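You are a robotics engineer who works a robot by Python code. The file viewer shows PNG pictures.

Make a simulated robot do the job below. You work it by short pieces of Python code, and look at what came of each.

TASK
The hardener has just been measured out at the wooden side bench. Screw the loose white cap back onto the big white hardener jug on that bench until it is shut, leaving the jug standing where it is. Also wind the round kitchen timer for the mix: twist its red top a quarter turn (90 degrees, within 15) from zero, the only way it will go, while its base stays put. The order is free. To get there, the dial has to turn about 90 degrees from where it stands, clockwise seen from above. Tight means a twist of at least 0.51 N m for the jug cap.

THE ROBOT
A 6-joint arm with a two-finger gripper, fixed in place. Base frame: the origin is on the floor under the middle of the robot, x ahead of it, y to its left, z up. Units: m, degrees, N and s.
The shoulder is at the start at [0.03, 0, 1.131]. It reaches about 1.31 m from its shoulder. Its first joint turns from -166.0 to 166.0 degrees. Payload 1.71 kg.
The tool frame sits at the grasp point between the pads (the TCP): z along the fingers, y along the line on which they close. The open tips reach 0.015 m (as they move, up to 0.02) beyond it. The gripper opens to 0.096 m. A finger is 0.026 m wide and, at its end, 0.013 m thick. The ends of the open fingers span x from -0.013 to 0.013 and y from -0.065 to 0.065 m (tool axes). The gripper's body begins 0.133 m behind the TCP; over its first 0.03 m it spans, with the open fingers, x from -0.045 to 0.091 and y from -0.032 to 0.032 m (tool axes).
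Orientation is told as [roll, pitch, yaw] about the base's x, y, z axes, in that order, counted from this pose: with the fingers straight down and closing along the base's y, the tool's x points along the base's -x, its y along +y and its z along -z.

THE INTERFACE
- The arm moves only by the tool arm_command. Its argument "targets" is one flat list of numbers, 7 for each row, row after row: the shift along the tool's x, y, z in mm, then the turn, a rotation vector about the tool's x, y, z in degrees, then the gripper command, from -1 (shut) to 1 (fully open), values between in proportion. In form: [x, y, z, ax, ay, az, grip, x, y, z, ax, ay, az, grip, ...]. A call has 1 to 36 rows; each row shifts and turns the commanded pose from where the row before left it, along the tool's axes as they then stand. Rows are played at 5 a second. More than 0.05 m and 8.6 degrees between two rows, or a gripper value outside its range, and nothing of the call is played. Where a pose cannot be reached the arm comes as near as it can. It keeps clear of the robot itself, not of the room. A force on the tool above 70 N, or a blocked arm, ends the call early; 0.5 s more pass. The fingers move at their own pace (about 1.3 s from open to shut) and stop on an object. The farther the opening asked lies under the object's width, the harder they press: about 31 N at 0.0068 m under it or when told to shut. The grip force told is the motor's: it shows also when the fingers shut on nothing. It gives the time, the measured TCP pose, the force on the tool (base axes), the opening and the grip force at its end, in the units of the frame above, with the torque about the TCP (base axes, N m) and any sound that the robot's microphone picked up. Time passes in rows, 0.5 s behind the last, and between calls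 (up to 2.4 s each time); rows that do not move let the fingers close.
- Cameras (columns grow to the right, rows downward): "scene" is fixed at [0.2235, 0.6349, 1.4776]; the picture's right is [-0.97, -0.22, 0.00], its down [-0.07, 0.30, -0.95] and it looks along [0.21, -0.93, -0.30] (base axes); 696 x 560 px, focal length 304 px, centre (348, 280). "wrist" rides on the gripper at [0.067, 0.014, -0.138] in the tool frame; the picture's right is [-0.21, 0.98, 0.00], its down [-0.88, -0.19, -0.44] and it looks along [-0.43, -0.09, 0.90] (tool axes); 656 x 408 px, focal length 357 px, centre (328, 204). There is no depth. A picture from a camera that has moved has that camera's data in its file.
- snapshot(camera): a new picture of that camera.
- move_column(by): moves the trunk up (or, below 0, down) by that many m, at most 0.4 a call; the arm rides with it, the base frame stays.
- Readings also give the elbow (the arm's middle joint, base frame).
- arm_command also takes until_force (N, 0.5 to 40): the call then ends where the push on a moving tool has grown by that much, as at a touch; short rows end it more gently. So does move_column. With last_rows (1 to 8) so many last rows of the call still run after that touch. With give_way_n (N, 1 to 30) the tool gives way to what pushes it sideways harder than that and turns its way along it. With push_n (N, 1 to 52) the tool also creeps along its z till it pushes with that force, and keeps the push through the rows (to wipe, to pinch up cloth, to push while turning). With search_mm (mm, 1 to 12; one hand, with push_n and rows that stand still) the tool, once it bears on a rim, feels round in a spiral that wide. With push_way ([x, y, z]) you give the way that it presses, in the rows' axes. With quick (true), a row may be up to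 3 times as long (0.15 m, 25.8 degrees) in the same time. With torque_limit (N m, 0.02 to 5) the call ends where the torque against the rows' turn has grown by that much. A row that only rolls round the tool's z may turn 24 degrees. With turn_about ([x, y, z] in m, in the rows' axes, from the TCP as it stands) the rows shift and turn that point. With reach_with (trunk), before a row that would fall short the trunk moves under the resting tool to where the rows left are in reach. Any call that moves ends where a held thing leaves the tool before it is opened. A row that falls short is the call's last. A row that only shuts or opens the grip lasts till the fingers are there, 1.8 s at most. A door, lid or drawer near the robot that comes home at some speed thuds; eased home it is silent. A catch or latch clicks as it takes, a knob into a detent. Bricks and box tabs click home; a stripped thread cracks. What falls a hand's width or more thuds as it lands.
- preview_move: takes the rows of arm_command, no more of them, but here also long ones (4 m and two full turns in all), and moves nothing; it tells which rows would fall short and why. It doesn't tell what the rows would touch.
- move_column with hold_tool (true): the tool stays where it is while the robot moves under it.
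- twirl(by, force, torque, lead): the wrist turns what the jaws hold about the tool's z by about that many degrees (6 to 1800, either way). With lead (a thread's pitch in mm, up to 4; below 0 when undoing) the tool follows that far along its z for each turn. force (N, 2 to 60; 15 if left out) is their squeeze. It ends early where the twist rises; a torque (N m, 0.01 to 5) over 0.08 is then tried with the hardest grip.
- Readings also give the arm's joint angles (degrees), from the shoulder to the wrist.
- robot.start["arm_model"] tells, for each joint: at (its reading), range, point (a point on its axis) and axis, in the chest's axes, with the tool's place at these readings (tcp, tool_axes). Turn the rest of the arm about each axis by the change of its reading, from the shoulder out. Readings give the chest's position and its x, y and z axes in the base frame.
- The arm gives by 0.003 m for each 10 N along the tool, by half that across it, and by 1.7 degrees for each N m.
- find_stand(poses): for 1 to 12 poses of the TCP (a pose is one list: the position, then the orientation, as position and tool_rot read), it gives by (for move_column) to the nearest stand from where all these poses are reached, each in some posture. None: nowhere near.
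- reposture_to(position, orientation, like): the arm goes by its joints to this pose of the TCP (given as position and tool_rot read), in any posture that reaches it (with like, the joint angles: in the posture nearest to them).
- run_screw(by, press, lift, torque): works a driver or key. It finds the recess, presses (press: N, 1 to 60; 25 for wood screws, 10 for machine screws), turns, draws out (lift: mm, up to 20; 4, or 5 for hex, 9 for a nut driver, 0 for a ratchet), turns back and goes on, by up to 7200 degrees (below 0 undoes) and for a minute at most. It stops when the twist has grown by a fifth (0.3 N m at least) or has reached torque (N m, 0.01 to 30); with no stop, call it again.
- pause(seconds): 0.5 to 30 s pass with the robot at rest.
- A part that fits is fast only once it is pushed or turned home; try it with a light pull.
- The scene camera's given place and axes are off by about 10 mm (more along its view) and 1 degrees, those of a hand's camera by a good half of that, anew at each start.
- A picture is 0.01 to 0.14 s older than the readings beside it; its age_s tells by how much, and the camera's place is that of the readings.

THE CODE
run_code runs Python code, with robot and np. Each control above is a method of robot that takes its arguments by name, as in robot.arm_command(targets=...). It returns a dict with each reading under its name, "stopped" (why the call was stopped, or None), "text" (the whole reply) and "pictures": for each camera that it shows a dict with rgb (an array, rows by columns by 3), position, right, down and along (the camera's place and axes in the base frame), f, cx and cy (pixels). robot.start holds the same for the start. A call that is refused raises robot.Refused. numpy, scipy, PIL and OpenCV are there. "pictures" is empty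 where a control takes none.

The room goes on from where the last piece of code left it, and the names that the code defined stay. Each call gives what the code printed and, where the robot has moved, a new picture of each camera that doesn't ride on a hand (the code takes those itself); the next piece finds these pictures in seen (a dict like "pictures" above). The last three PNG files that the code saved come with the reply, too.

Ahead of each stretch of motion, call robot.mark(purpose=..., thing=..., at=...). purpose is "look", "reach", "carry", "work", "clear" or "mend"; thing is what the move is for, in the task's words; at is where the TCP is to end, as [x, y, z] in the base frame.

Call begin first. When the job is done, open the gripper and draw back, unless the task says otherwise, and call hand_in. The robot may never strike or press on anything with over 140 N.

Request:
begin()

```text
The code runs in /workdir/runs/start0.
time_s: 0.0
position: [0.447, 0.164, 1.2918]
tool_rot: [0.0, 0.0, 0.0]
wrist_force: [-1.2, -0.1, 0.2]
moment: [-0.03, 0.0, -0.01]
gripper_width: 0.0958
finger_force: 0.2
joint angles: [-22.6, -15.3, 0.0, 97.7, -0.3, 89.2, 22.5]
elbow: [-0.0897, -0.0509, 1.6131]
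trunk travel left (down, up): [-0.298, 0.092]
chest position: [0.0179, -0.0, 1.1302]
chest axes: [[0.9999, 0.0004, -0.0155], [-0.0004, 1.0, 0.0], [0.0155, 0.0, 0.9999]]
at 0 s; pictures: scene
```

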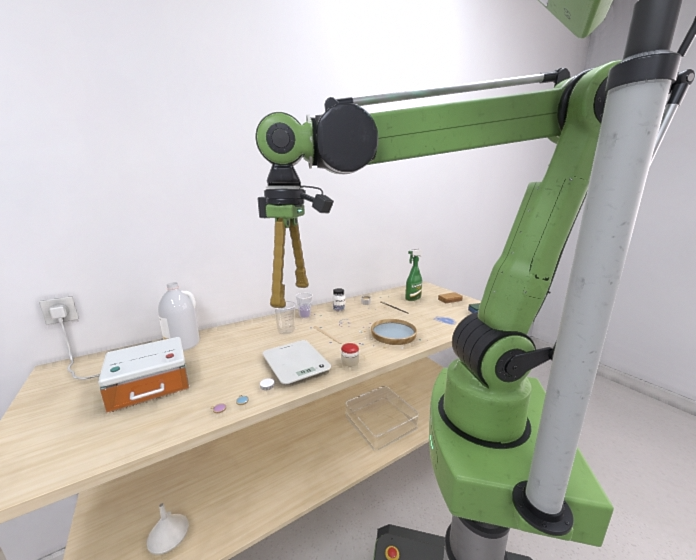

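```python
from PIL import Image
import cv2
s=robot.start
for k,v in s.items():
    if k!='pictures': print(k, v)
p=s['pictures']['scene']
print({k:v for k,v in p.items() if k!='rgb'})
r=robot.snapshot(camera='wrist')
w=r['pictures']['wrist']
print({k:v for k,v in w.items() if k!='rgb'})
Image.fromarray(w['rgb']).resize((1312,816),Image.LANCZOS).save('w.png')
Image.fromarray(p['rgb']).crop((130,250,430,440)).resize((1500,950),Image.LANCZOS).save('s.png')
```

```text
stopped None
text time_s: 0.0
position: [0.447, 0.164, 1.2918]
tool_rot: [0.0, 0.0, 0.0]
wrist_force: [-1.2, -0.1, 0.2]
moment: [-0.03, 0.0, -0.01]
gripper_width: 0.0958
finger_force: 0.2
joint angles: [-22.6, -15.3, 0.0, 97.7, -0.3, 89.2, 22.5]
elbow: [-0.0897, -0.0509, 1.6131]
trunk travel left (down, up): [-0.298, 0.092]
chest position: [0.0179, -0.0, 1.1302]
chest axes: [[0.9999, 0.0004, -0.0155], [-0.0004, 1.0, 0.0], [0.0155, 0.0, 0.9999]]
time_s 0.0
position [0.447, 0.164, 1.2918]
tool_rot [0.0, 0.0, 0.0]
wrist_force [-1.2, -0.1, 0.2]
moment [-0.03, 0.0, -0.01]
gripper_width 0.0958
finger_force 0.2
joint angles [-22.6, -15.3, 0.0, 97.7, -0.3, 89.2, 22.5]
elbow [-0.0897, -0.0509, 1.6131]
trunk travel left (down, up) [-0.298, 0.092]
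chest position [0.0179, -0.0, 1.1302]
chest axes [[0.9999, 0.0004, -0.0155], [-0.0004, 1.0, 0.0], [0.0155, 0.0, 0.9999]]
arm_model {'at': [-22.55, -15.25, 0.0, 97.69, -0.28, 89.19, 22.52], 'range': [[-164.0, 164.0], [-52.0, 84.0], [0.0, 0.0], [28.0, 167.0], [-164.0, 164.0], [-115.0, 115.0], [-172.0, 172.0]], 'point': [[0.0152, 0.0, -0.1774], [0.0124, 0.0, 0.0006], [-0.0262, -0.0152, 0.1445], [-0.1164, -0.0504, 0.4803], [0.3063, 0.1247, 0.4252], [0.3986, 0.1631, 0.4266], [0.4006, 0.1631, 0.3617]], 'axis': [[0.0155, 0.0, -0.9999], [0.0, 0.0, 0.0], [0.0, 0.0, 0.0], [0.0, 0.0, 0.0], [0.9234, 0.3835, 0.0144], [-0.3834, 0.9235, -0.0108], [0.0304, 0.0009, -0.9995]], 'slides': [False, False, False, False, False, False, False], 'tcp': [0.4063, 0.1633, 0.1747], 'tool_axes': [[-0.9995, -0.0005, -0.0304], [-0.0006, 1.0, 0.0009], [0.0304, 0.0009, -0.9995]]}
{'position': array([0.2235, 0.6349, 1.4776]), 'right': array([-0.9744, -0.2246,  0.    ]), 'down': array([-0.0682,  0.2961, -0.9527]), 'along': array([ 0.214 , -0.9284, -0.3038]), 'f': 303.8, 'cx': 348.0, 'cy': 280.0, 'age_s': 0.041}
{'position': array([0.3787, 0.1787, 1.429 ]), 'right': array([2.048e-01, 9.788e-01, 6.000e-04]), 'down': array([ 0.877 , -0.1837,  0.444 ]), 'along': array([ 0.4346, -0.0904, -0.896 ]), 'f': 356.7, 'cx': 328.0, 'cy': 204.0, 'age_s': 0.028}
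at 0 s; pictures: w.png, s.png
```

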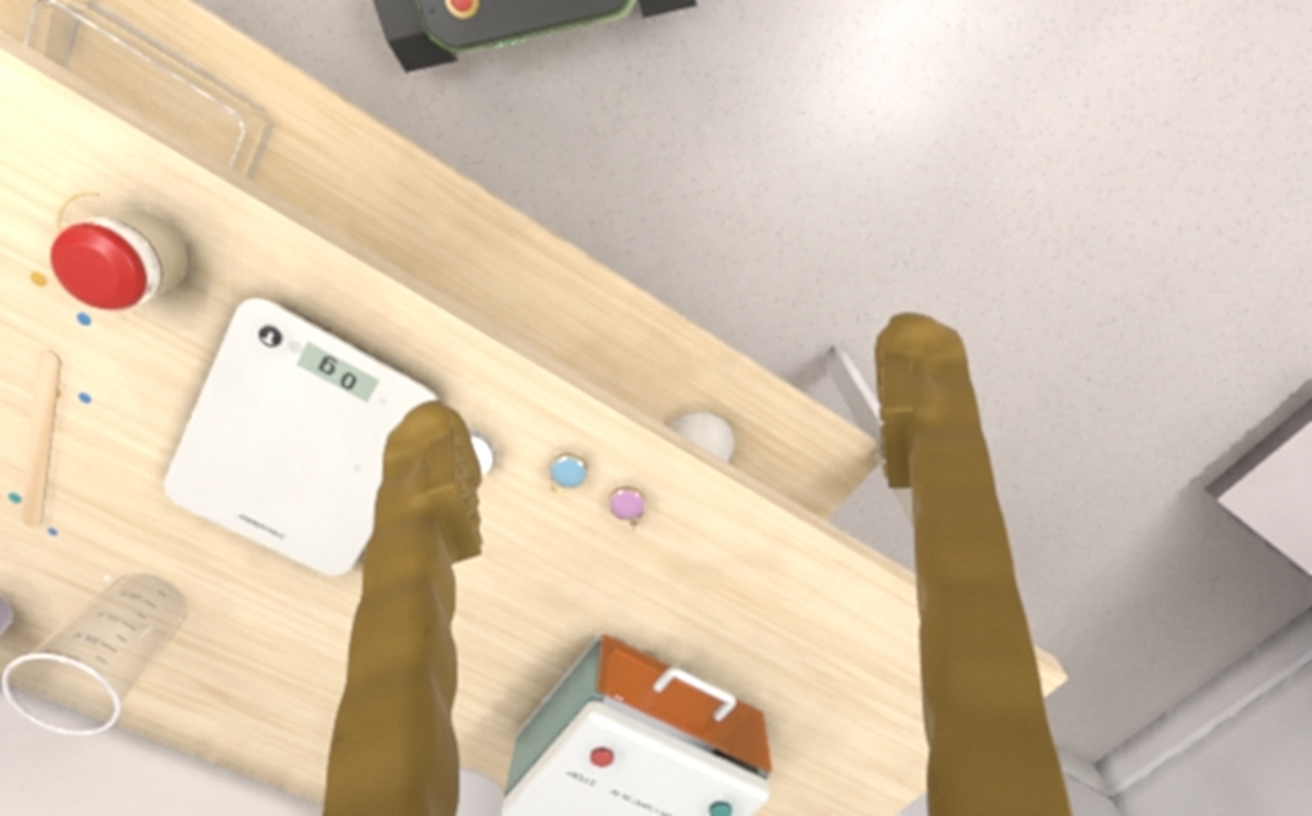

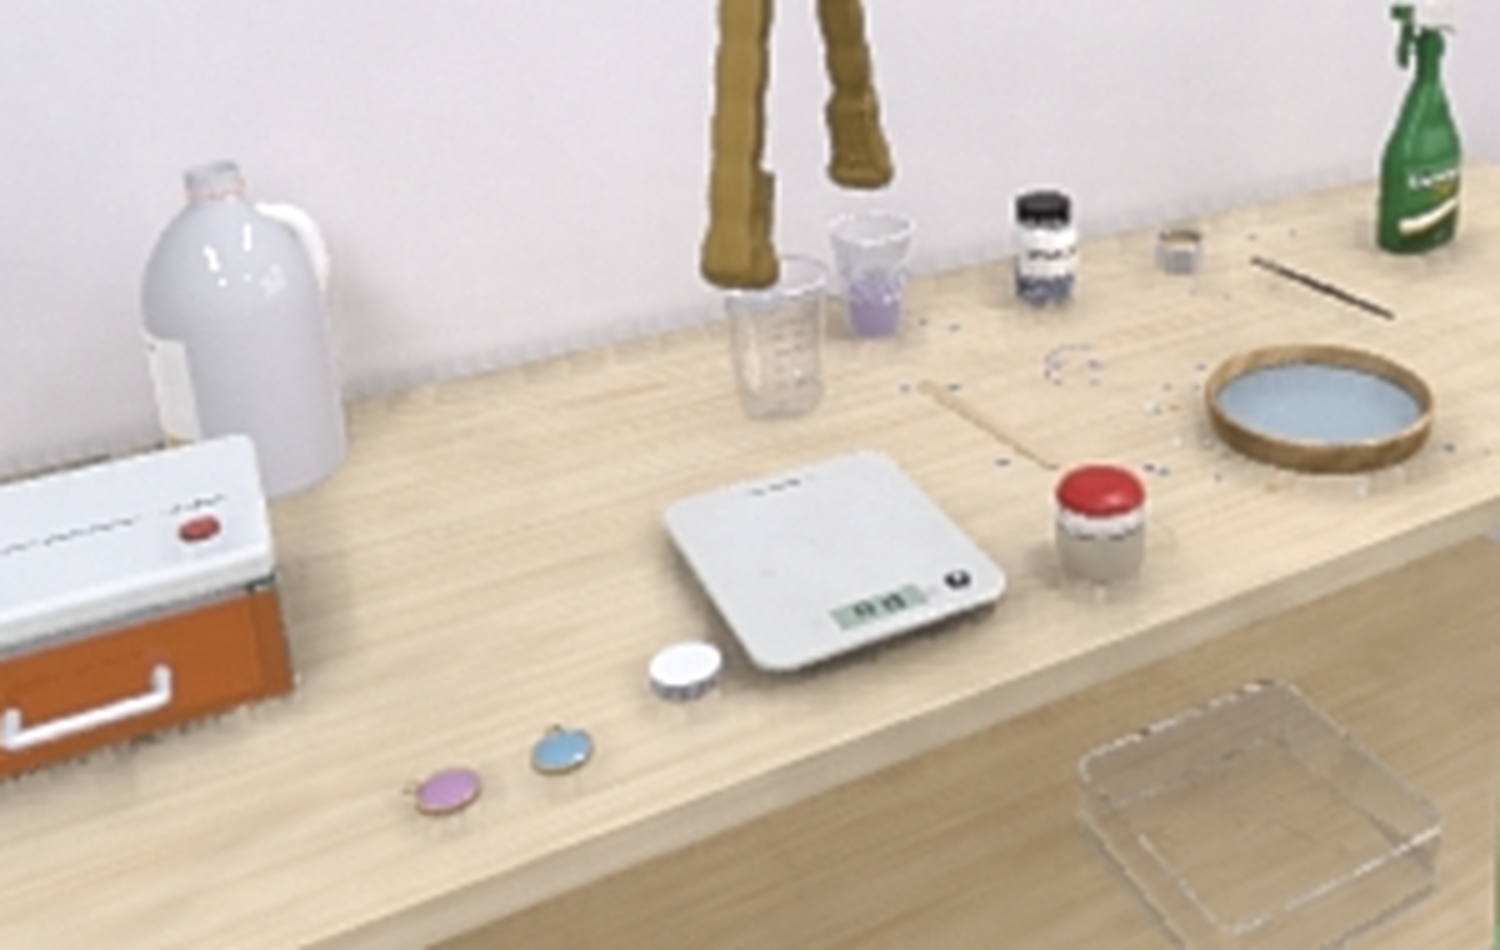

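```python
def ray(c,u,v):
    d=c['along']+c['right']*(u-c['cx'])/c['f']+c['down']*(v-c['cy'])/c['f']
    return np.array(c['position'],float), d/np.linalg.norm(d)
def tri(obs):
    A=np.zeros((3,3));b=np.zeros(3);rs=[]
    for c,u,v in obs:
        o,d=ray(c,u,v);M=np.eye(3)-np.outer(d,d);A+=M;b+=M@o;rs.append((o,M))
    x=np.linalg.solve(A,b)
    return x,[round(float(np.linalg.norm(M@(x-o))),4) for o,M in rs]
def onz(c,u,v,z):
    o,d=ray(c,u,v);return o+d*(z-o[2])/d[2]
def proj(c,P):
    q=np.array(P)-c['position'];zz=q@c['along']
    return np.stack([c['cx']+c['f']*(q@c['right'])/zz, c['cy']+c['f']*(q@c['down'])/zz],-1)
S0=p;W0=w
np.set_printoptions(precision=4,suppress=True)
def sc(u,v):return (S0,130+u/5,250+v/5)
def wc(u,v):return (W0,u/2,v/2)
for n,a,b in [('timer',sc(1100,485),wc(97,264)),('blue',sc(562,748),wc(569,471)),('pink',sc(448,789),wc(627,504)),('btn',sc(958,579),wc(270,336)),('redbtn',sc(198,526),wc(601,757)),('cap',sc(685,664),wc(470,455)),('stick',sc(1052,466),wc(50,353)),('stick2',sc(922,384),wc(33,524)),('beaker',sc(775,277),wc(62,693))]:
    print(n,*tri([a,b]))
Image.fromarray(p['rgb']).crop((140,270,220,360)).resize((960,1080),Image.BICUBIC).save('s.png')
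Image.fromarray(p['rgb']).crop((250,330,370,400)).resize((1440,840),Image.BICUBIC).save('s2.png')
Image.fromarray(w['rgb']).crop((10,85,110,165)).resize((1000,800),Image.BICUBIC).save('w.png')
```

```text
timer [ 0.4162 -0.1979  0.9801] [0.0072, 0.0072]
blue [0.6511 0.048  0.9362] [0.0068, 0.0068]
pink [0.6925 0.0864 0.9346] [0.0069, 0.0069]
btn [ 0.4924 -0.1341  0.9426] [0.0081, 0.0081]
redbtn [0.8721 0.0285 1.0282] [0.0046, 0.0046]
cap [ 0.6168 -0.0224  0.9431] [0.0074, 0.0074]
stick [ 0.479  -0.3221  0.918 ] [0.0062, 0.0062]
stick2 [ 0.6148 -0.4202  0.9234] [0.0081, 0.0081]
beaker [ 0.7003 -0.3456  1.0416] [0.0075, 0.0075]
at 0 s; pictures: s.png, s2.png, w.png
```

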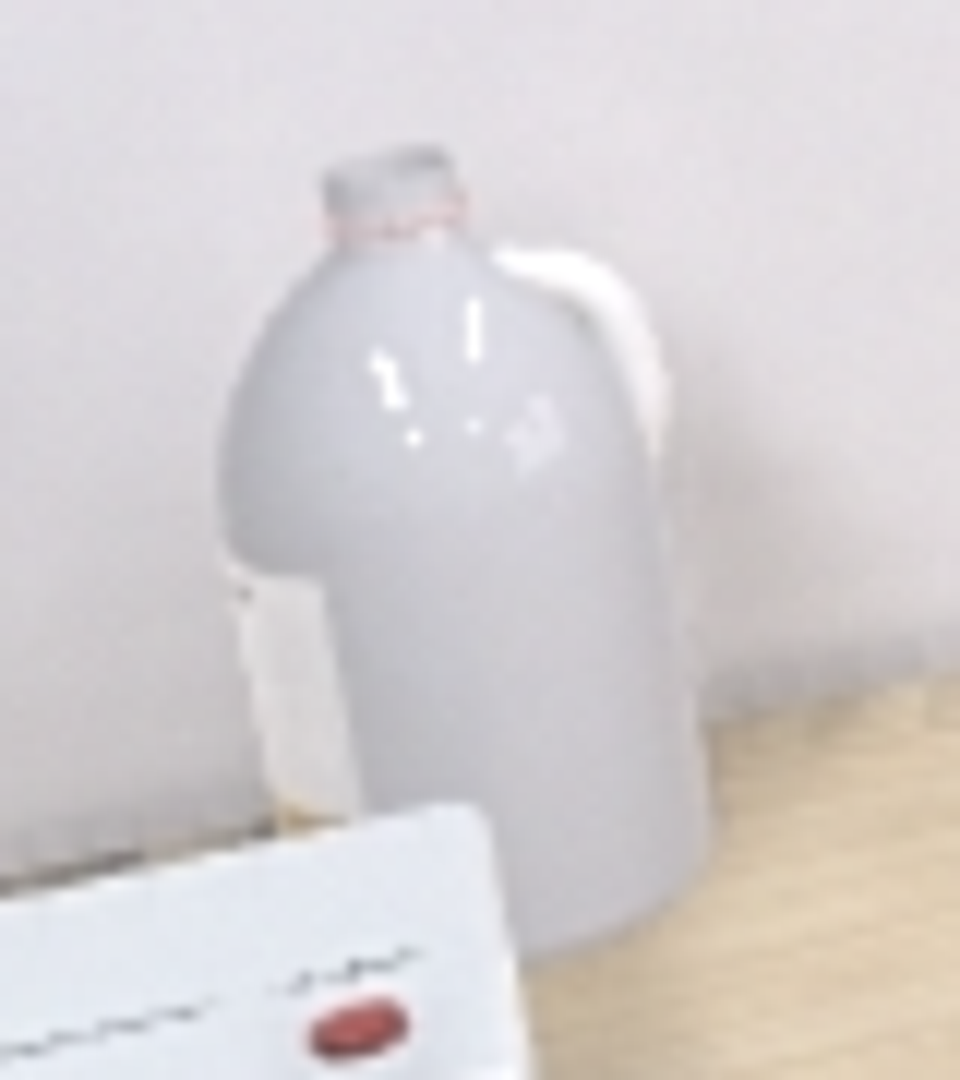

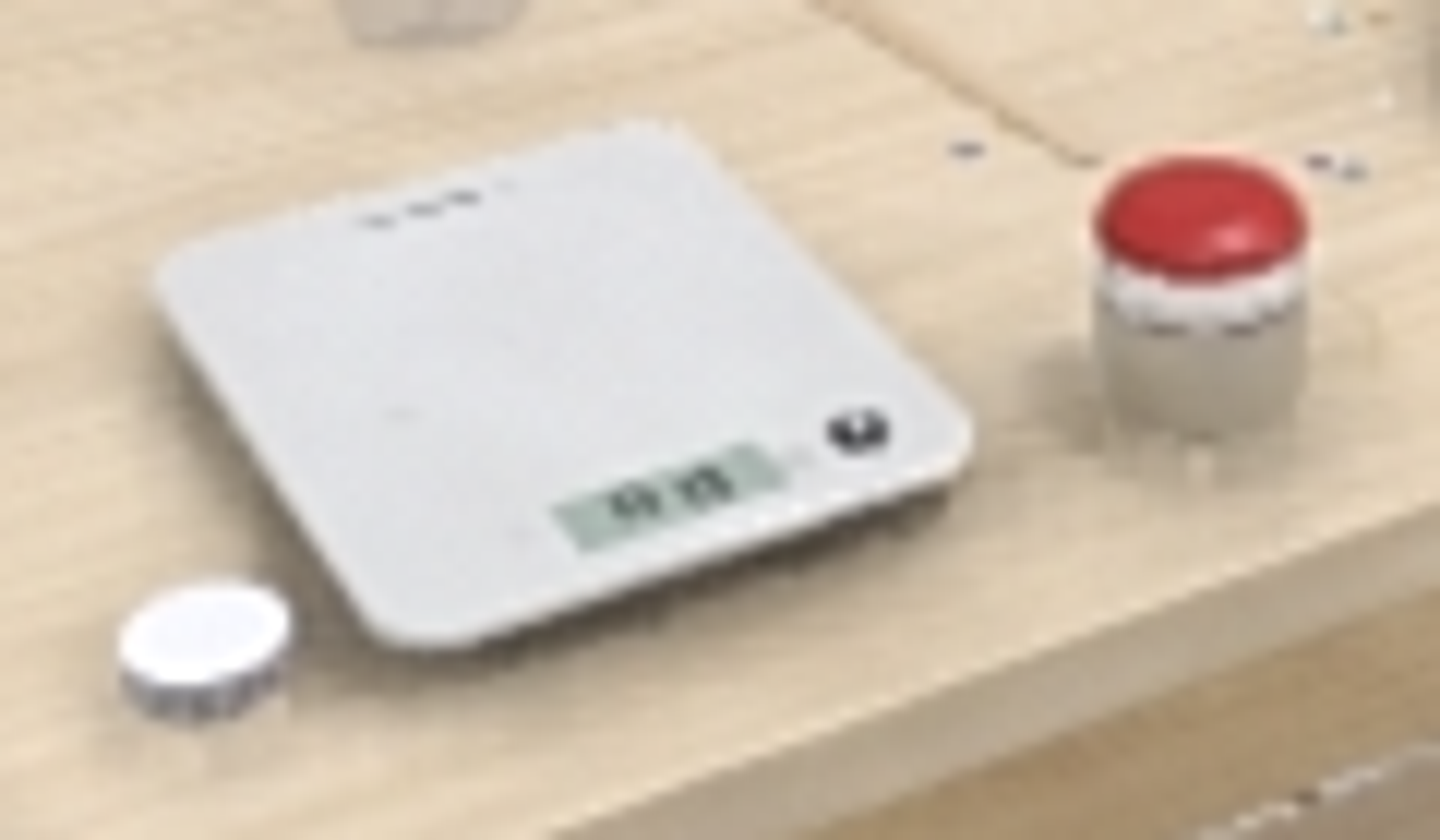

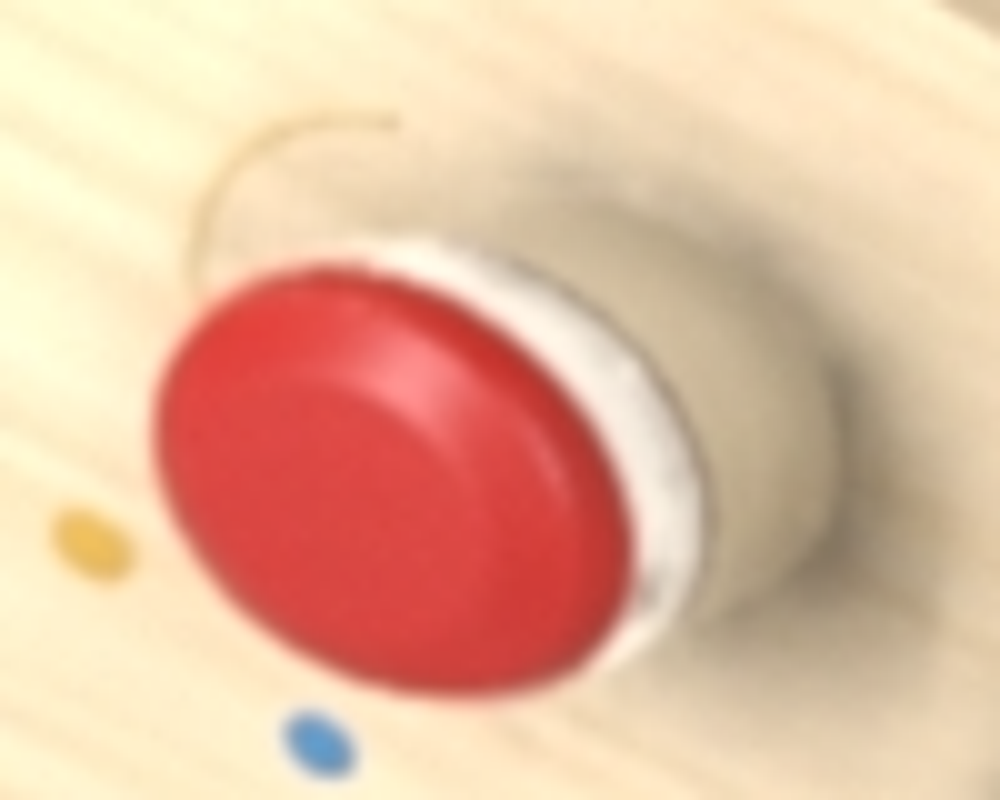

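```python
zb=0.922
for uv in [(199,330),(406,286),(37,363),(183,342)]:
    print(uv,onz(S0,*uv,zb))
for uv in [(0,345),(160,400)]:
    print(uv,onz(W0,*uv,zb))
for z in (1.15,1.18,1.2,1.22): print(onz(S0,172.4,283.9,z))
print(proj(S0,[[0.447,0.164+0.055,1.2918-0.015],[0.447,0.164-0.055,1.2918-0.015]]))
print(proj(W0,[[0.447,0.164+0.048,1.2918-0.015],[0.447,0.164-0.048,1.2918-0.015],[0.447,0.164,1.2918]])*2)
print(robot.find_stand(poses=[[0.416,-0.198,0.98,0,0,30],[0.416,-0.198,0.98,0,0,-60],[0.617,-0.022,0.94,0,0,0],[0.98,-0.17,1.2,0,0,0],[0.98,-0.17,1.27,0,0,0]]))
```

```text
(199, 330) [ 1.0446 -0.2933  0.922 ]
(406, 286) [ 0.2694 -1.0277  0.922 ]
(37, 363) [1.3984 0.0266 0.922 ]
(183, 342) [ 1.0368 -0.197   0.922 ]
(0, 345) [ 0.7956 -0.5688  0.922 ]
(160, 400) [ 1.0161 -0.3283  0.922 ]
[ 1.0283 -0.189   1.15  ]
[ 0.9546 -0.1135  1.18  ]
[ 0.9054 -0.0632  1.2   ]
[ 0.8563 -0.0129  1.22  ]
[[271.664  312.4768]
 [297.2912 290.3495]]
[[859.4196 347.6403]
 [458.7741 423.954 ]
 [653.7624 415.7979]]
{'stopped': None, 'text': 'by: None', 'by': None, 'pictures': {}}
at 0 s; pictures: scene
```

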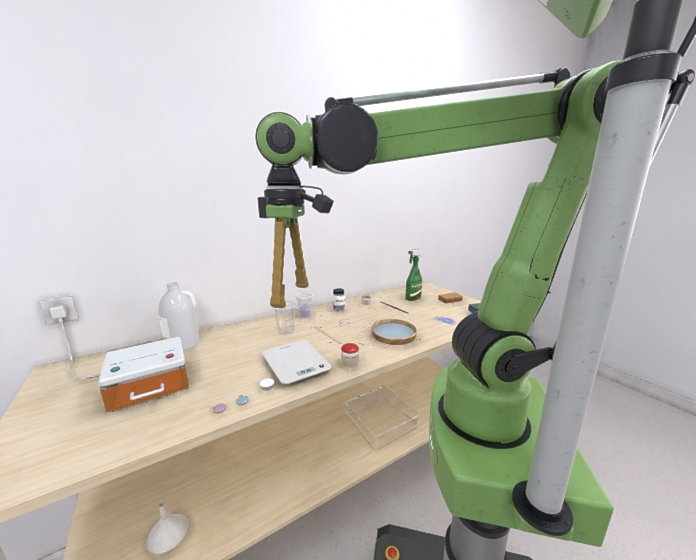

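```python
for P in [[0.416,-0.198,0.98,0,0,30],[0.416,-0.198,0.98,0,0,-60],[0.617,-0.022,0.94,0,0,0],[0.98,-0.17,1.2,0,0,0],[0.98,-0.17,1.27,0,0,0],[0.95,-0.15,1.2,0,0,0],[0.95,-0.15,1.26,0,0,0],[1.0,-0.19,1.18,0,0,0],[1.02,-0.19,1.18,0,0,0]]:
    print(P,robot.find_stand(poses=[P])['text'])
```

```text
[0.416, -0.198, 0.98, 0, 0, 30] by: 0.0
[0.416, -0.198, 0.98, 0, 0, -60] by: 0.0
[0.617, -0.022, 0.94, 0, 0, 0] by: 0.0
[0.98, -0.17, 1.2, 0, 0, 0] by: None
[0.98, -0.17, 1.27, 0, 0, 0] by: None
[0.95, -0.15, 1.2, 0, 0, 0] by: 0.0
[0.95, -0.15, 1.26, 0, 0, 0] by: None
[1.0, -0.19, 1.18, 0, 0, 0] by: None
[1.02, -0.19, 1.18, 0, 0, 0] by: None
at 0 s; pictures: scene
```

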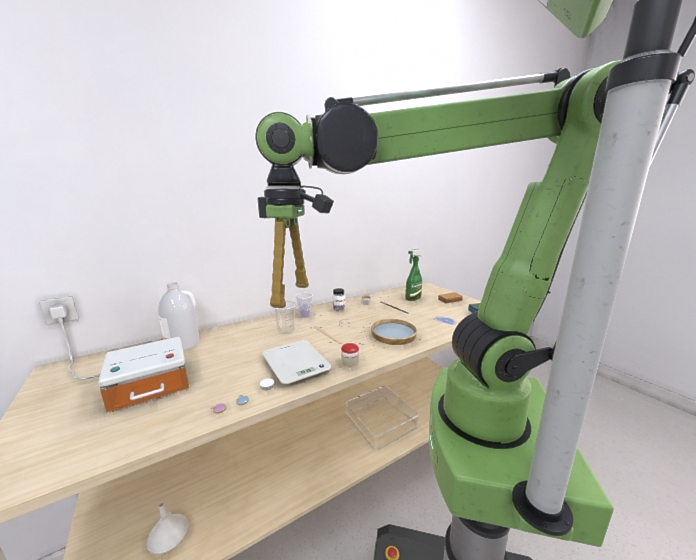

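```python
from scipy.spatial.transform import Rotation as Rot
from scipy.interpolate import CubicSpline, PchipInterpolator
R0=np.diag([-1.,1,-1])
def Rof(rpy): return Rot.from_euler('xyz',rpy,degrees=True).as_matrix()@R0
last=robot.start
def brief(r):
    print({k:r.get(k) for k in ['stopped','time_s','position','tool_rot','wrist_force','moment','gripper_width','finger_force','joint angles','trunk travel left (down, up)']})
def rows_from(poses,grips,p0=None,Rs=None):
    pp=np.array(last['position'] if p0 is None else p0,float);Rp=Rof(last['tool_rot']) if Rs is None else Rs
    out=[]
    for P,g in zip(poses,grips):
        pn=np.array(P[:3]);Rn=Rof(P[3:])
        out+=list(Rp.T@(pn-pp)*1000)+list(Rot.from_matrix(Rp.T@Rn).as_rotvec(degrees=True))+[float(g)]
        pp,Rp=pn,Rn
    return [float(x) for x in out]
def bez(ctrl,t):
    c=[np.array(x,float)[None,:].repeat(len(t),0) for x in ctrl]
    while len(c)>1: c=[a*(1-t[:,None])+b*t[:,None] for a,b in zip(c[:-1],c[1:])]
    return c[0]
def plan(ctrl,g0,g1=None,vmax=0.045,wmax=8.0,nmin=3):
    g1=g0 if g1 is None else g1
    ctrl=[list(last['position'])+list(last['tool_rot'])]+ctrl
    for n in range(nmin,37):
        t=np.linspace(0,1,n+1);s_=0.75*(t*t*(3-2*t))+0.25*t
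        P=bez(ctrl,s_)
        d=np.diff(P,axis=0)
        if np.linalg.norm(d[:,:3],axis=1).max()<=vmax and np.linalg.norm(d[:,3:],axis=1).max()<=wmax:break
    return rows_from(P[1:],np.linspace(g0,g1,n+1)[1:])
def go(rows,**k):
    global last
    last=robot.arm_command(targets=rows,**k);brief(last);return last
views=[dict(c=W0,p=np.array(robot.start['position']),rot=robot.start['tool_rot'])]
def snap(name='w.png'):
    r=robot.snapshot(camera='wrist');c=r['pictures']['wrist']
    views.append(dict(c=c,p=np.array(last['position']),rot=last['tool_rot']))
    Image.fromarray(c['rgb']).resize((1312,816),Image.LANCZOS).save(name)
    print('view',len(views)-1,{k:v for k,v in c.items() if k!='rgb'});return c
rows=plan([[0.425,-0.15,1.24,0,0,45],[0.416,-0.198,1.08,0,0,60]],1)
print(len(rows)//7,robot.preview_move(targets=rows)['text'])
robot.mark(purpose='reach',thing='kitchen timer',at=[0.416,-0.198,1.08])
go(rows)
print(last['text'],last['pictures'].keys())
W1=snap()
```

```text
15 would fall short: row 11, 12, 13, 14, 15 (row 11: the arm would meet the robot's body; short by 0.006 m and 1.0 degrees; the last pose is in reach with the trunk moved by 0.05 m; with reach_with the robot looks for a place from which the rows are in reach)
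{'stopped': None, 'time_s': 3.3, 'position': [0.42, -0.1651, 1.1457], 'tool_rot': [0.0, -0.2, 51.8], 'wrist_force': [0.3, 0.5, 0.2], 'moment': [0.01, 0.01, 0.02], 'gripper_width': 0.0958, 'finger_force': 0.0, 'joint angles': [24.1, -12.0, 0.0, 117.9, 0.4, 89.1, -75.9], 'trunk travel left (down, up)': [-0.298, 0.092]}
time_s: 3.3
position: [0.42, -0.1651, 1.1457]
tool_rot: [0.0, -0.2, 51.8]
wrist_force: [0.3, 0.5, 0.2]
moment: [0.01, 0.01, 0.02]
gripper_width: 0.0958
finger_force: 0.0
joint angles: [24.1, -12.0, 0.0, 117.9, 0.4, 89.1, -75.9]
elbow: [-0.0665, 0.0409, 1.6187]
out of reach, approached as far as the arm can: row 11 (row 11: the arm would meet the robot's body; short by 0.007 m and 1.0 degrees)
joints allow a turn about the tool's z of: [240.0, -90.0]
trunk travel left (down, up): [-0.298, 0.092]
chest position: [0.0177, -0.0001, 1.1302]
chest axes: [[0.9999, 0.0, -0.0154], [0.0, 1.0, 0.0], [0.0154, 0.0, 0.9999]] dict_keys([])
view 1 {'position': array([ 0.3667, -0.208 ,  1.2825]), 'right': array([-0.6415,  0.7671, -0.0009]), 'down': array([0.6864, 0.5746, 0.4458]), 'along': array([ 0.3425,  0.2853, -0.8951]), 'f': 356.7, 'cx': 328.0, 'cy': 204.0, 'age_s': 0.039}
at 3 s; pictures: scene, w.png
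```

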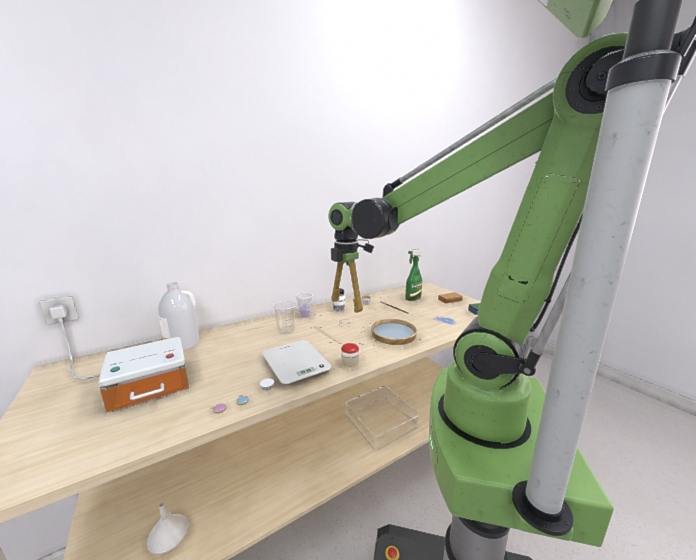

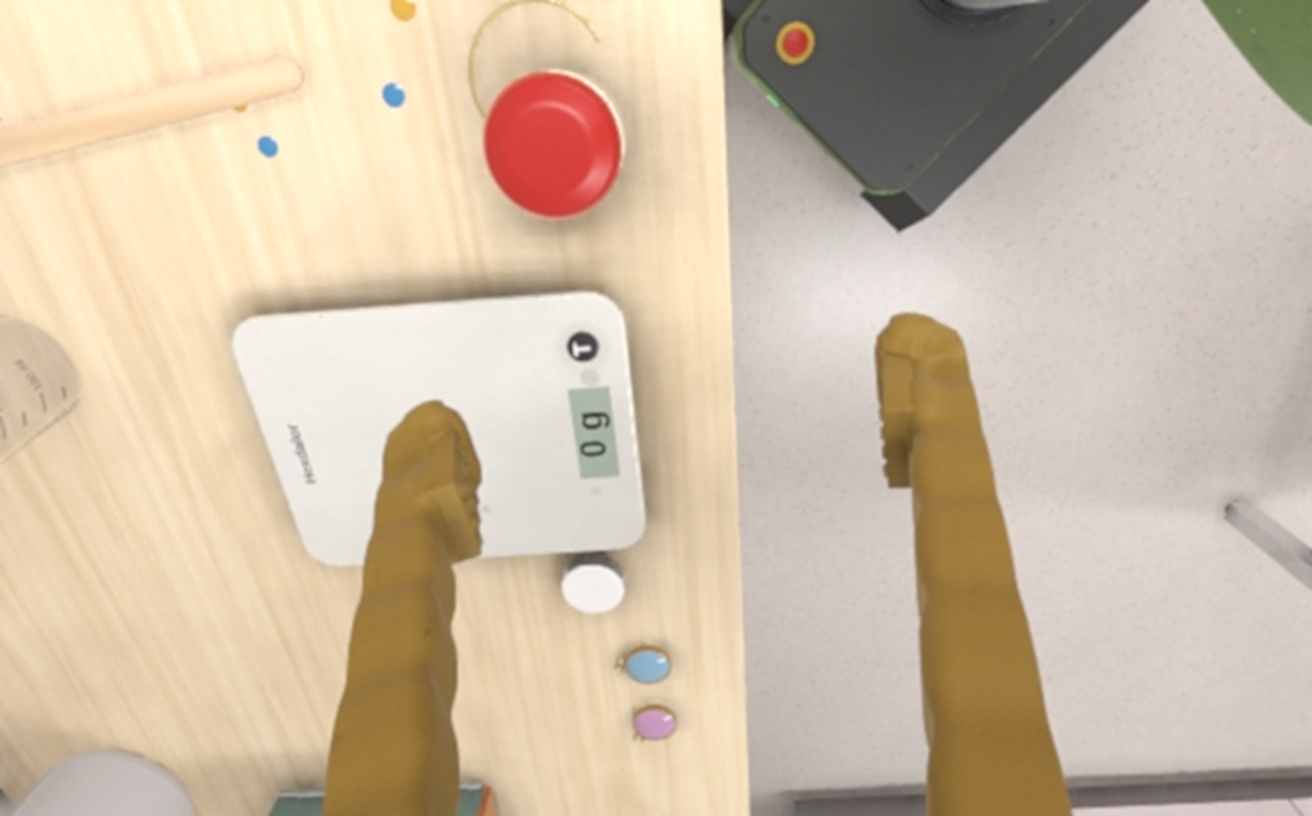

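```python
def w1(u,v):return (W1,u/2,v/2)
for n,a,b in [('timer',w1(553,144),wc(99,265)),('blue',w1(648,665),wc(569,471)),('pink',w1(655,723),wc(627,504)),('btn',w1(583,347),wc(270,336)),('dot1',w1(393,95),wc(84,319)),('dot2',w1(267,146),wc(85,398)),('cap',w1(593,588),wc(470,455)),('stick',w1(302,74),wc(50,351))]:
    print(n,*tri([a,b]))
for z in (1.08,1.02,0.98,0.97):
  for yaw in (60,):
    rows=rows_from([[0.416,-0.198,z,0,0,yaw]],[1])
    print(z,yaw,robot.preview_move(targets=rows)['text'], robot.find_stand(poses=[[0.416,-0.198,z,0,0,yaw]])['text'])
```

```text
timer [ 0.4254 -0.2202  0.9479] [0.0015, 0.0015]
blue [0.6753 0.0409 0.9048] [0.0013, 0.0013]
pink [0.7173 0.0823 0.906 ] [0.0015, 0.0015]
btn [ 0.5046 -0.1467  0.9189] [0.0016, 0.0016]
dot1 [ 0.4667 -0.2965  0.8975] [0.0019, 0.0019]
dot2 [ 0.5292 -0.334   0.8966] [0.0019, 0.0019]
cap [ 0.6406 -0.0352  0.9096] [0.001, 0.001]
stick [ 0.4853 -0.3342  0.9015] [0.0013, 0.0013]
1.08 60 would fall short: row 1 (row 1: the arm would meet the robot's body; short by 0.07 m and 8.0 degrees; the last pose is in reach with the trunk moved by 0.05 m; with reach_with the robot looks for a place from which the rows are in reach) by: -0.1
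1.02 60 would fall short: row 1 (row 1: the arm would meet the robot's body; short by 0.127 m and 8.0 degrees; another posture of the arm reaches the last pose; with reach_with the robot looks for a place from which the rows are in reach) by: 0.0
0.98 60 would fall short: row 1 (row 1: the arm would meet the robot's body; short by 0.166 m and 8.0 degrees; another posture of the arm reaches the last pose; with reach_with the robot looks for a place from which the rows are in reach) by: 0.0
0.97 60 would fall short: row 1 (row 1: the arm would meet the robot's body; short by 0.175 m and 8.0 degrees; another posture of the arm reaches the last pose; with reach_with the robot looks for a place from which the rows are in reach) by: 0.0
at 3 s; pictures: scene
```

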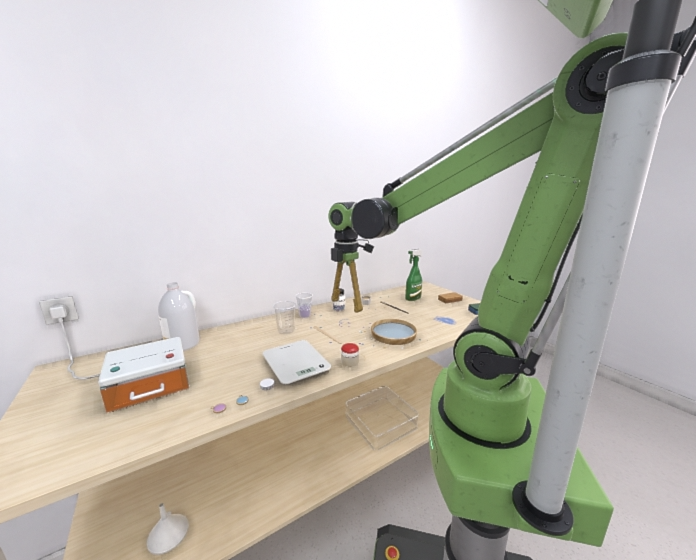

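```python
for ctrl in ([[0.425,-0.22,1.01,0,0,52]],[[0.43,-0.17,1.06,0,0,52],[0.425,-0.22,1.01,0,0,52]],[[0.45,-0.18,1.08,0,0,52],[0.425,-0.22,1.01,0,0,52]],[[0.45,-0.18,1.08,0,0,52],[0.425,-0.22,1.03,0,0,52]]):
    rows=plan(ctrl,1,vmax=0.03)
    print(len(rows)//7,robot.preview_move(targets=rows+[0,0,60,0,0,0,1]+[0,0,0,0,0,95,1])['text'])
```

```text
7 would fall short: row 1, 2, 3, 4, 5, 6, 7, 8, 9 (row 1: the arm would meet the robot's body; short by 0.008 m and 0.0 degrees; another posture of the arm reaches the last pose; with reach_with the robot looks for a place from which the rows are in reach)
7 would fall short: row 1, 2, 3, 4, 5, 6, 7, 8, 9 (row 1: the arm would meet the robot's body; short by 0.01 m and 0.0 degrees; another posture of the arm reaches the last pose; with reach_with the robot looks for a place from which the rows are in reach)
7 would fall short: row 1, 2, 3, 4, 5, 6, 7, 8, 9 (row 1: the arm would meet the robot's body; short by 0.01 m and 0.0 degrees; another posture of the arm reaches the last pose; with reach_with the robot looks for a place from which the rows are in reach)
6 would fall short: row 1, 2, 3, 4, 5, 6, 7, 8 (row 1: the arm would meet the robot's body; short by 0.012 m and 0.0 degrees; another posture of the arm reaches the last pose; with reach_with the robot looks for a place from which the rows are in reach)
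at 3 s; pictures: scene
```

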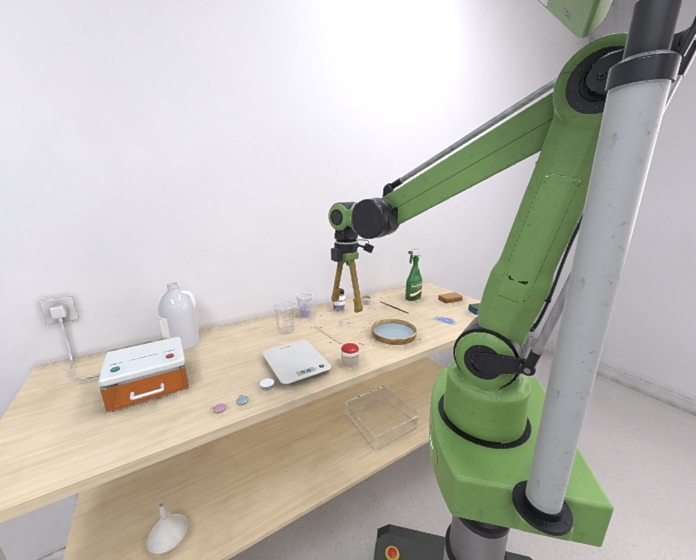

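```python
p0=np.array(last['position'])
for d in ([0,0,0],[0,0,-0.02],[0,0,0.02],[0.02,0,0],[0,0.02,0],[0.02,0,-0.02],[0,0.02,-0.02],[0.02,-0.008,0],[0,0,-0.12],[0.01,0.01,-0.12]):
    rows=rows_from([list(p0+d)+last['tool_rot']],[1])
    print(d,robot.preview_move(targets=rows)['text'])
for z in (1.06,1.04,1.02,1.0,0.97,0.95):
    print(z,robot.find_stand(poses=[[0.425,-0.22,z,0,0,52]])['text'])
```

```text
[0, 0, 0] every row is in reach
[0, 0, -0.02] would fall short: row 1 (row 1: the arm would meet the robot's body; short by 0.016 m and 0.0 degrees; the last pose is in reach with the trunk moved by -0.05 m; with reach_with the robot looks for a place from which the rows are in reach)
[0, 0, 0.02] every row is in reach
[0.02, 0, 0] would fall short: row 1 (row 1: the arm would meet the robot's body; short by 0.019 m and 0.0 degrees; the last pose is in reach with the trunk moved by -0.05 m; with reach_with the robot looks for a place from which the rows are in reach)
[0, 0.02, 0] every row is in reach
[0.02, 0, -0.02] would fall short: row 1 (row 1: the arm would meet the robot's body; short by 0.027 m and 0.0 degrees; the last pose is in reach with the trunk moved by -0.05 m; with reach_with the robot looks for a place from which the rows are in reach)
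[0, 0.02, -0.02] every row is in reach
[0.02, -0.008, 0] would fall short: row 1 (row 1: the arm would meet the robot's body; short by 0.02 m and 0.0 degrees; the last pose is in reach with the trunk moved by -0.05 m; with reach_with the robot looks for a place from which the rows are in reach)
[0, 0, -0.12] would fall short: row 1 (row 1: the arm would meet the robot's body; short by 0.116 m and 0.0 degrees; another posture of the arm reaches the last pose; with reach_with the robot looks for a place from which the rows are in reach)
[0.01, 0.01, -0.12] would fall short: row 1 (row 1: the arm would meet the robot's body; short by 0.118 m and 0.0 degrees; another posture of the arm reaches the last pose; with reach_with the robot looks for a place from which the rows are in reach)
1.06 by: 0.0
1.04 by: 0.0
1.02 by: 0.0
1.0 by: 0.0
0.97 by: 0.0
0.95 by: 0.0
at 3 s; pictures: scene
```

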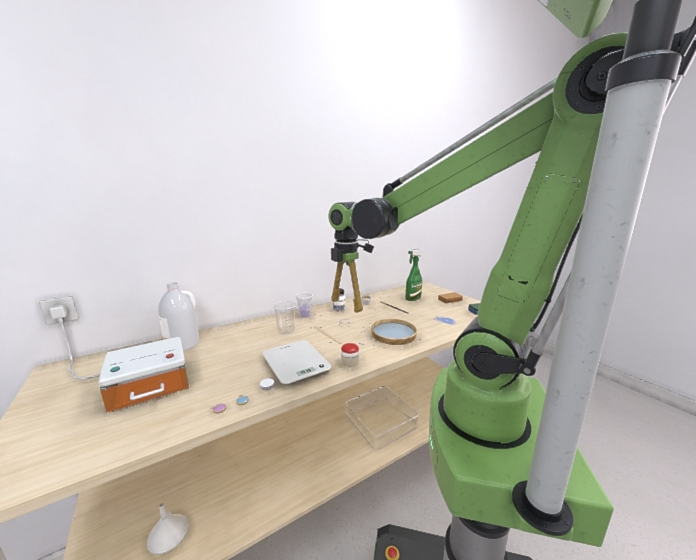

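```python
for dy in (0.02,0.035,0.05,0.07,0.1):
  for dx in (0.0,0.03):
    ctrl=[[0.425+dx*0.7,-0.165+dy,1.12,0,0,52],[0.435+dx,-0.165+dy*0.6,1.04,0,0,52],[0.425,-0.22,1.015,0,0,52]]
    rows=plan(ctrl,1,vmax=0.03)
    print(dx,dy,len(rows)//7,robot.preview_move(targets=rows+[0,0,65,0,0,0,1]+[0,0,0,0,0,95,1])['text'][:110])
```

```text
0.0 0.02 8 would fall short: row 2, 3, 4, 5, 6, 7, 8, 9, 10 (row 2: the arm would meet the robot's body; short by 0.014 m
0.03 0.02 8 would fall short: row 1, 2, 3, 4, 5, 6, 7, 8, 9, 10 (row 1: the arm would meet the robot's body; short by 0.00
0.0 0.035 8 would fall short: row 2, 3, 4, 5, 6, 7, 8, 9, 10 (row 2: the arm would meet the robot's body; short by 0.01 m 
0.03 0.035 8 would fall short: row 1, 2, 3, 4, 5, 6, 7, 8, 9, 10 (row 1: the arm would meet the robot's body; short by 0.00
0.0 0.05 9 would fall short: row 3, 4, 5, 6, 7, 8, 9, 10, 11 (row 3: the arm would meet the robot's body; short by 0.017 
0.03 0.05 9 would fall short: row 2, 3, 4, 5, 6, 7, 8, 9, 10, 11 (row 2: the arm would meet the robot's body; short by 0.0
0.0 0.07 10 would fall short: row 4, 5, 6, 7, 8, 9, 10, 11, 12 (row 4: the arm would meet the robot's body; short by 0.017
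0.03 0.07 10 would fall short: row 2, 3, 4, 5, 6, 7, 8, 9, 10, 11, 12 (row 2: the arm would meet the robot's body; short by
0.0 0.1 11 would fall short: row 5, 6, 7, 8, 9, 10, 11, 12, 13 (row 5: the arm would meet the robot's body; short by 0.01
0.03 0.1 11 would fall short: row 4, 5, 6, 7, 8, 9, 10, 11, 12, 13 (row 4: the arm would meet the robot's body; short by 0
at 3 s; pictures: scene
```

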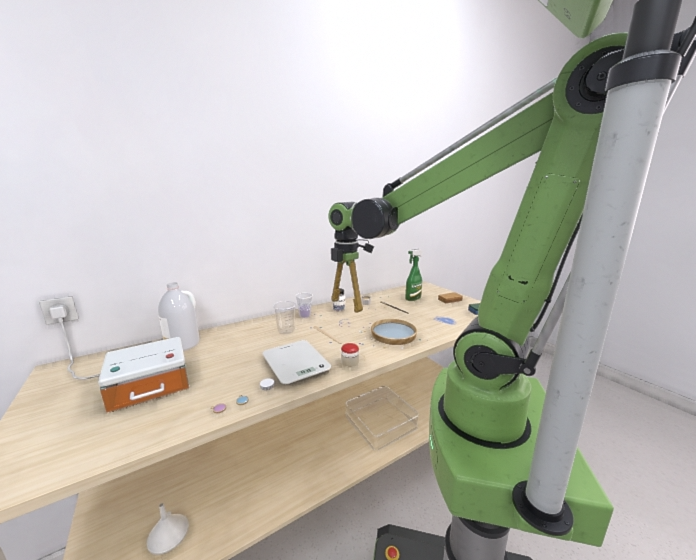

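```python
import time
t0=time.time()
ys=[-0.04,-0.08,-0.11,-0.14,-0.165,-0.19,-0.22,-0.25]
for x in (0.425,0.47,0.52):
    print('x',x,ys)
    for z in (1.18,1.14,1.11,1.08,1.05,1.02,0.99,0.95):
        print(z,[robot.find_stand(poses=[[x,y,z,0,0,52]])['by'] for y in ys])
    if time.time()-t0>60:break
print(time.time()-t0)
```

```text
x 0.425 [-0.04, -0.08, -0.11, -0.14, -0.165, -0.19, -0.22, -0.25]
1.18 [0.0, 0.0, 0.0, 0.0, 0.0, 0.0, -0.1, -0.2]
1.14 [0.0, 0.0, 0.0, 0.0, -0.1, -0.1, -0.1, -0.2]
1.11 [0.0, 0.0, 0.0, -0.1, -0.1, -0.1, -0.2, 0.0]
1.08 [0.0, 0.0, -0.1, -0.1, -0.1, -0.1, 0.0, 0.0]
1.05 [0.0, -0.1, -0.1, -0.1, 0.0, 0.0, 0.0, 0.0]
1.02 [0.0, 0.0, 0.0, 0.0, 0.0, 0.0, 0.0, 0.0]
0.99 [0.0, 0.0, 0.0, 0.0, 0.0, 0.0, 0.0, 0.0]
0.95 [0.0, 0.0, 0.0, 0.0, 0.0, 0.0, 0.0, 0.0]
x 0.47 [-0.04, -0.08, -0.11, -0.14, -0.165, -0.19, -0.22, -0.25]
1.18 [0.0, 0.0, 0.0, -0.1, -0.1, None, None, 0.0]
1.14 [0.0, 0.0, -0.1, -0.1, -0.2, None, 0.0, 0.0]
1.11 [0.0, -0.1, -0.1, -0.1, -0.2, 0.0, 0.0, 0.0]
1.08 [0.0, -0.1, -0.1, 0.0, 0.0, 0.0, 0.0, 0.0]
1.05 [0.0, 0.0, 0.0, 0.0, 0.0, 0.0, 0.0, 0.0]
1.02 [0.0, 0.0, 0.0, 0.0, 0.0, 0.0, 0.0, 0.0]
0.99 [0.0, 0.0, 0.0, 0.0, 0.0, 0.0, 0.0, 0.0]
0.95 [0.0, 0.0, 0.0, 0.0, 0.0, 0.0, 0.0, 0.0]
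x 0.52 [-0.04, -0.08, -0.11, -0.14, -0.165, -0.19, -0.22, -0.25]
1.18 [0.0, -0.1, -0.2, None, 0.0, 0.0, 0.0, 0.0]
1.14 [0.0, 0.0, 0.0, 0.0, 0.0, 0.0, 0.0, 0.0]
1.11 [0.0, 0.0, 0.0, 0.0, 0.0, 0.0, 0.0, 0.0]
1.08 [0.0, 0.0, 0.0, 0.0, 0.0, 0.0, 0.0, 0.0]
1.05 [0.0, 0.0, 0.0, 0.0, 0.0, 0.0, 0.0, 0.0]
1.02 [0.0, 0.0, 0.0, 0.0, 0.0, 0.0, 0.0, 0.0]
0.99 [0.0, 0.0, 0.0, 0.0, 0.0, 0.0, 0.0, 0.0]
0.95 [0.0, 0.0, 0.0, 0.0, 0.0, 0.0, 0.0, 0.0]
22.459686279296875
at 3 s; pictures: scene
```

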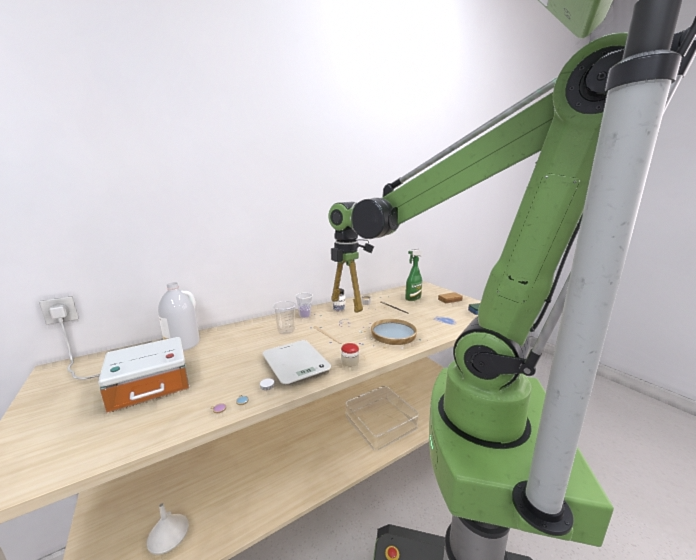

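```python
for yy in (-0.04,-0.02,0.0,0.02,0.04,0.07):
    ctrl=[[0.425,yy,1.12,0,0,52],[0.45,yy,1.02,0,0,52],[0.44,-0.08,1.01,0,0,55],[0.425,-0.22,1.02,0,0,60]]
    rows=plan(ctrl,1,vmax=0.045)
    print(yy,len(rows)//7,robot.preview_move(targets=rows+[0,0,75,0,0,0,1]+[0,0,0,0,0,95,1])['text'][:150])
```

```text
-0.04 9 would fall short: row 4, 5, 6, 7, 8, 9, 10, 11 (row 4: the arm would meet the robot's body; short by 0.015 m and 0.0 degrees; another posture of the a
-0.02 10 every row is in reach
0.0 11 every row is in reach
0.02 11 every row is in reach
0.04 12 every row is in reach
0.07 14 every row is in reach
at 3 s; pictures: scene
```

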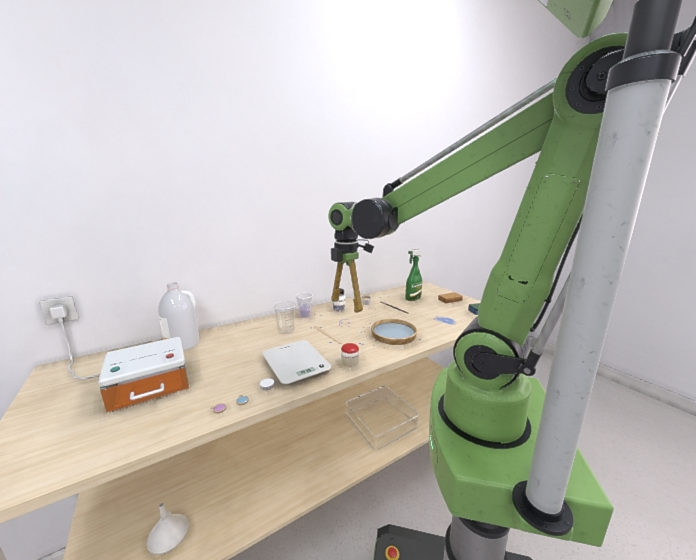

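```python
ctrl=[[0.425,0.0,1.12,0,0,58],[0.45,0.0,1.02,0,0,70],[0.44,-0.08,1.01,0,0,82],[0.425,-0.22,1.01,0,0,90]]
rows=plan(ctrl,1,vmax=0.035)
pv=robot.preview_move(targets=rows+[0,0,65,0,0,0,1]+[0,0,0,0,0,95,1])['text'];print(pv)
if pv.startswith('every'):
    robot.mark(purpose='reach',thing='kitchen timer',at=[0.425,-0.22,1.01])
    go(rows);W2=snap()
```

```text
every row is in reach
{'stopped': None, 'time_s': 6.6, 'position': [0.4229, -0.22, 1.01], 'tool_rot': [0.2, 0.1, 90.1], 'wrist_force': [0.3, 0.4, -0.3], 'moment': [-0.07, -0.04, 0.01], 'gripper_width': 0.0958, 'finger_force': 0.0, 'joint angles': [30.5, 5.3, 0.0, 141.4, 0.3, 89.3, -120.6], 'trunk travel left (down, up)': [-0.298, 0.092]}
view 2 {'position': array([ 0.4087, -0.2868,  1.1481]), 'right': array([-0.979 ,  0.2038,  0.0023]), 'down': array([0.1837, 0.8778, 0.4424]), 'along': array([ 0.0881,  0.4336, -0.8968]), 'f': 356.7, 'cx': 328.0, 'cy': 204.0, 'age_s': 0.043}
at 7 s; pictures: scene, w.png
```

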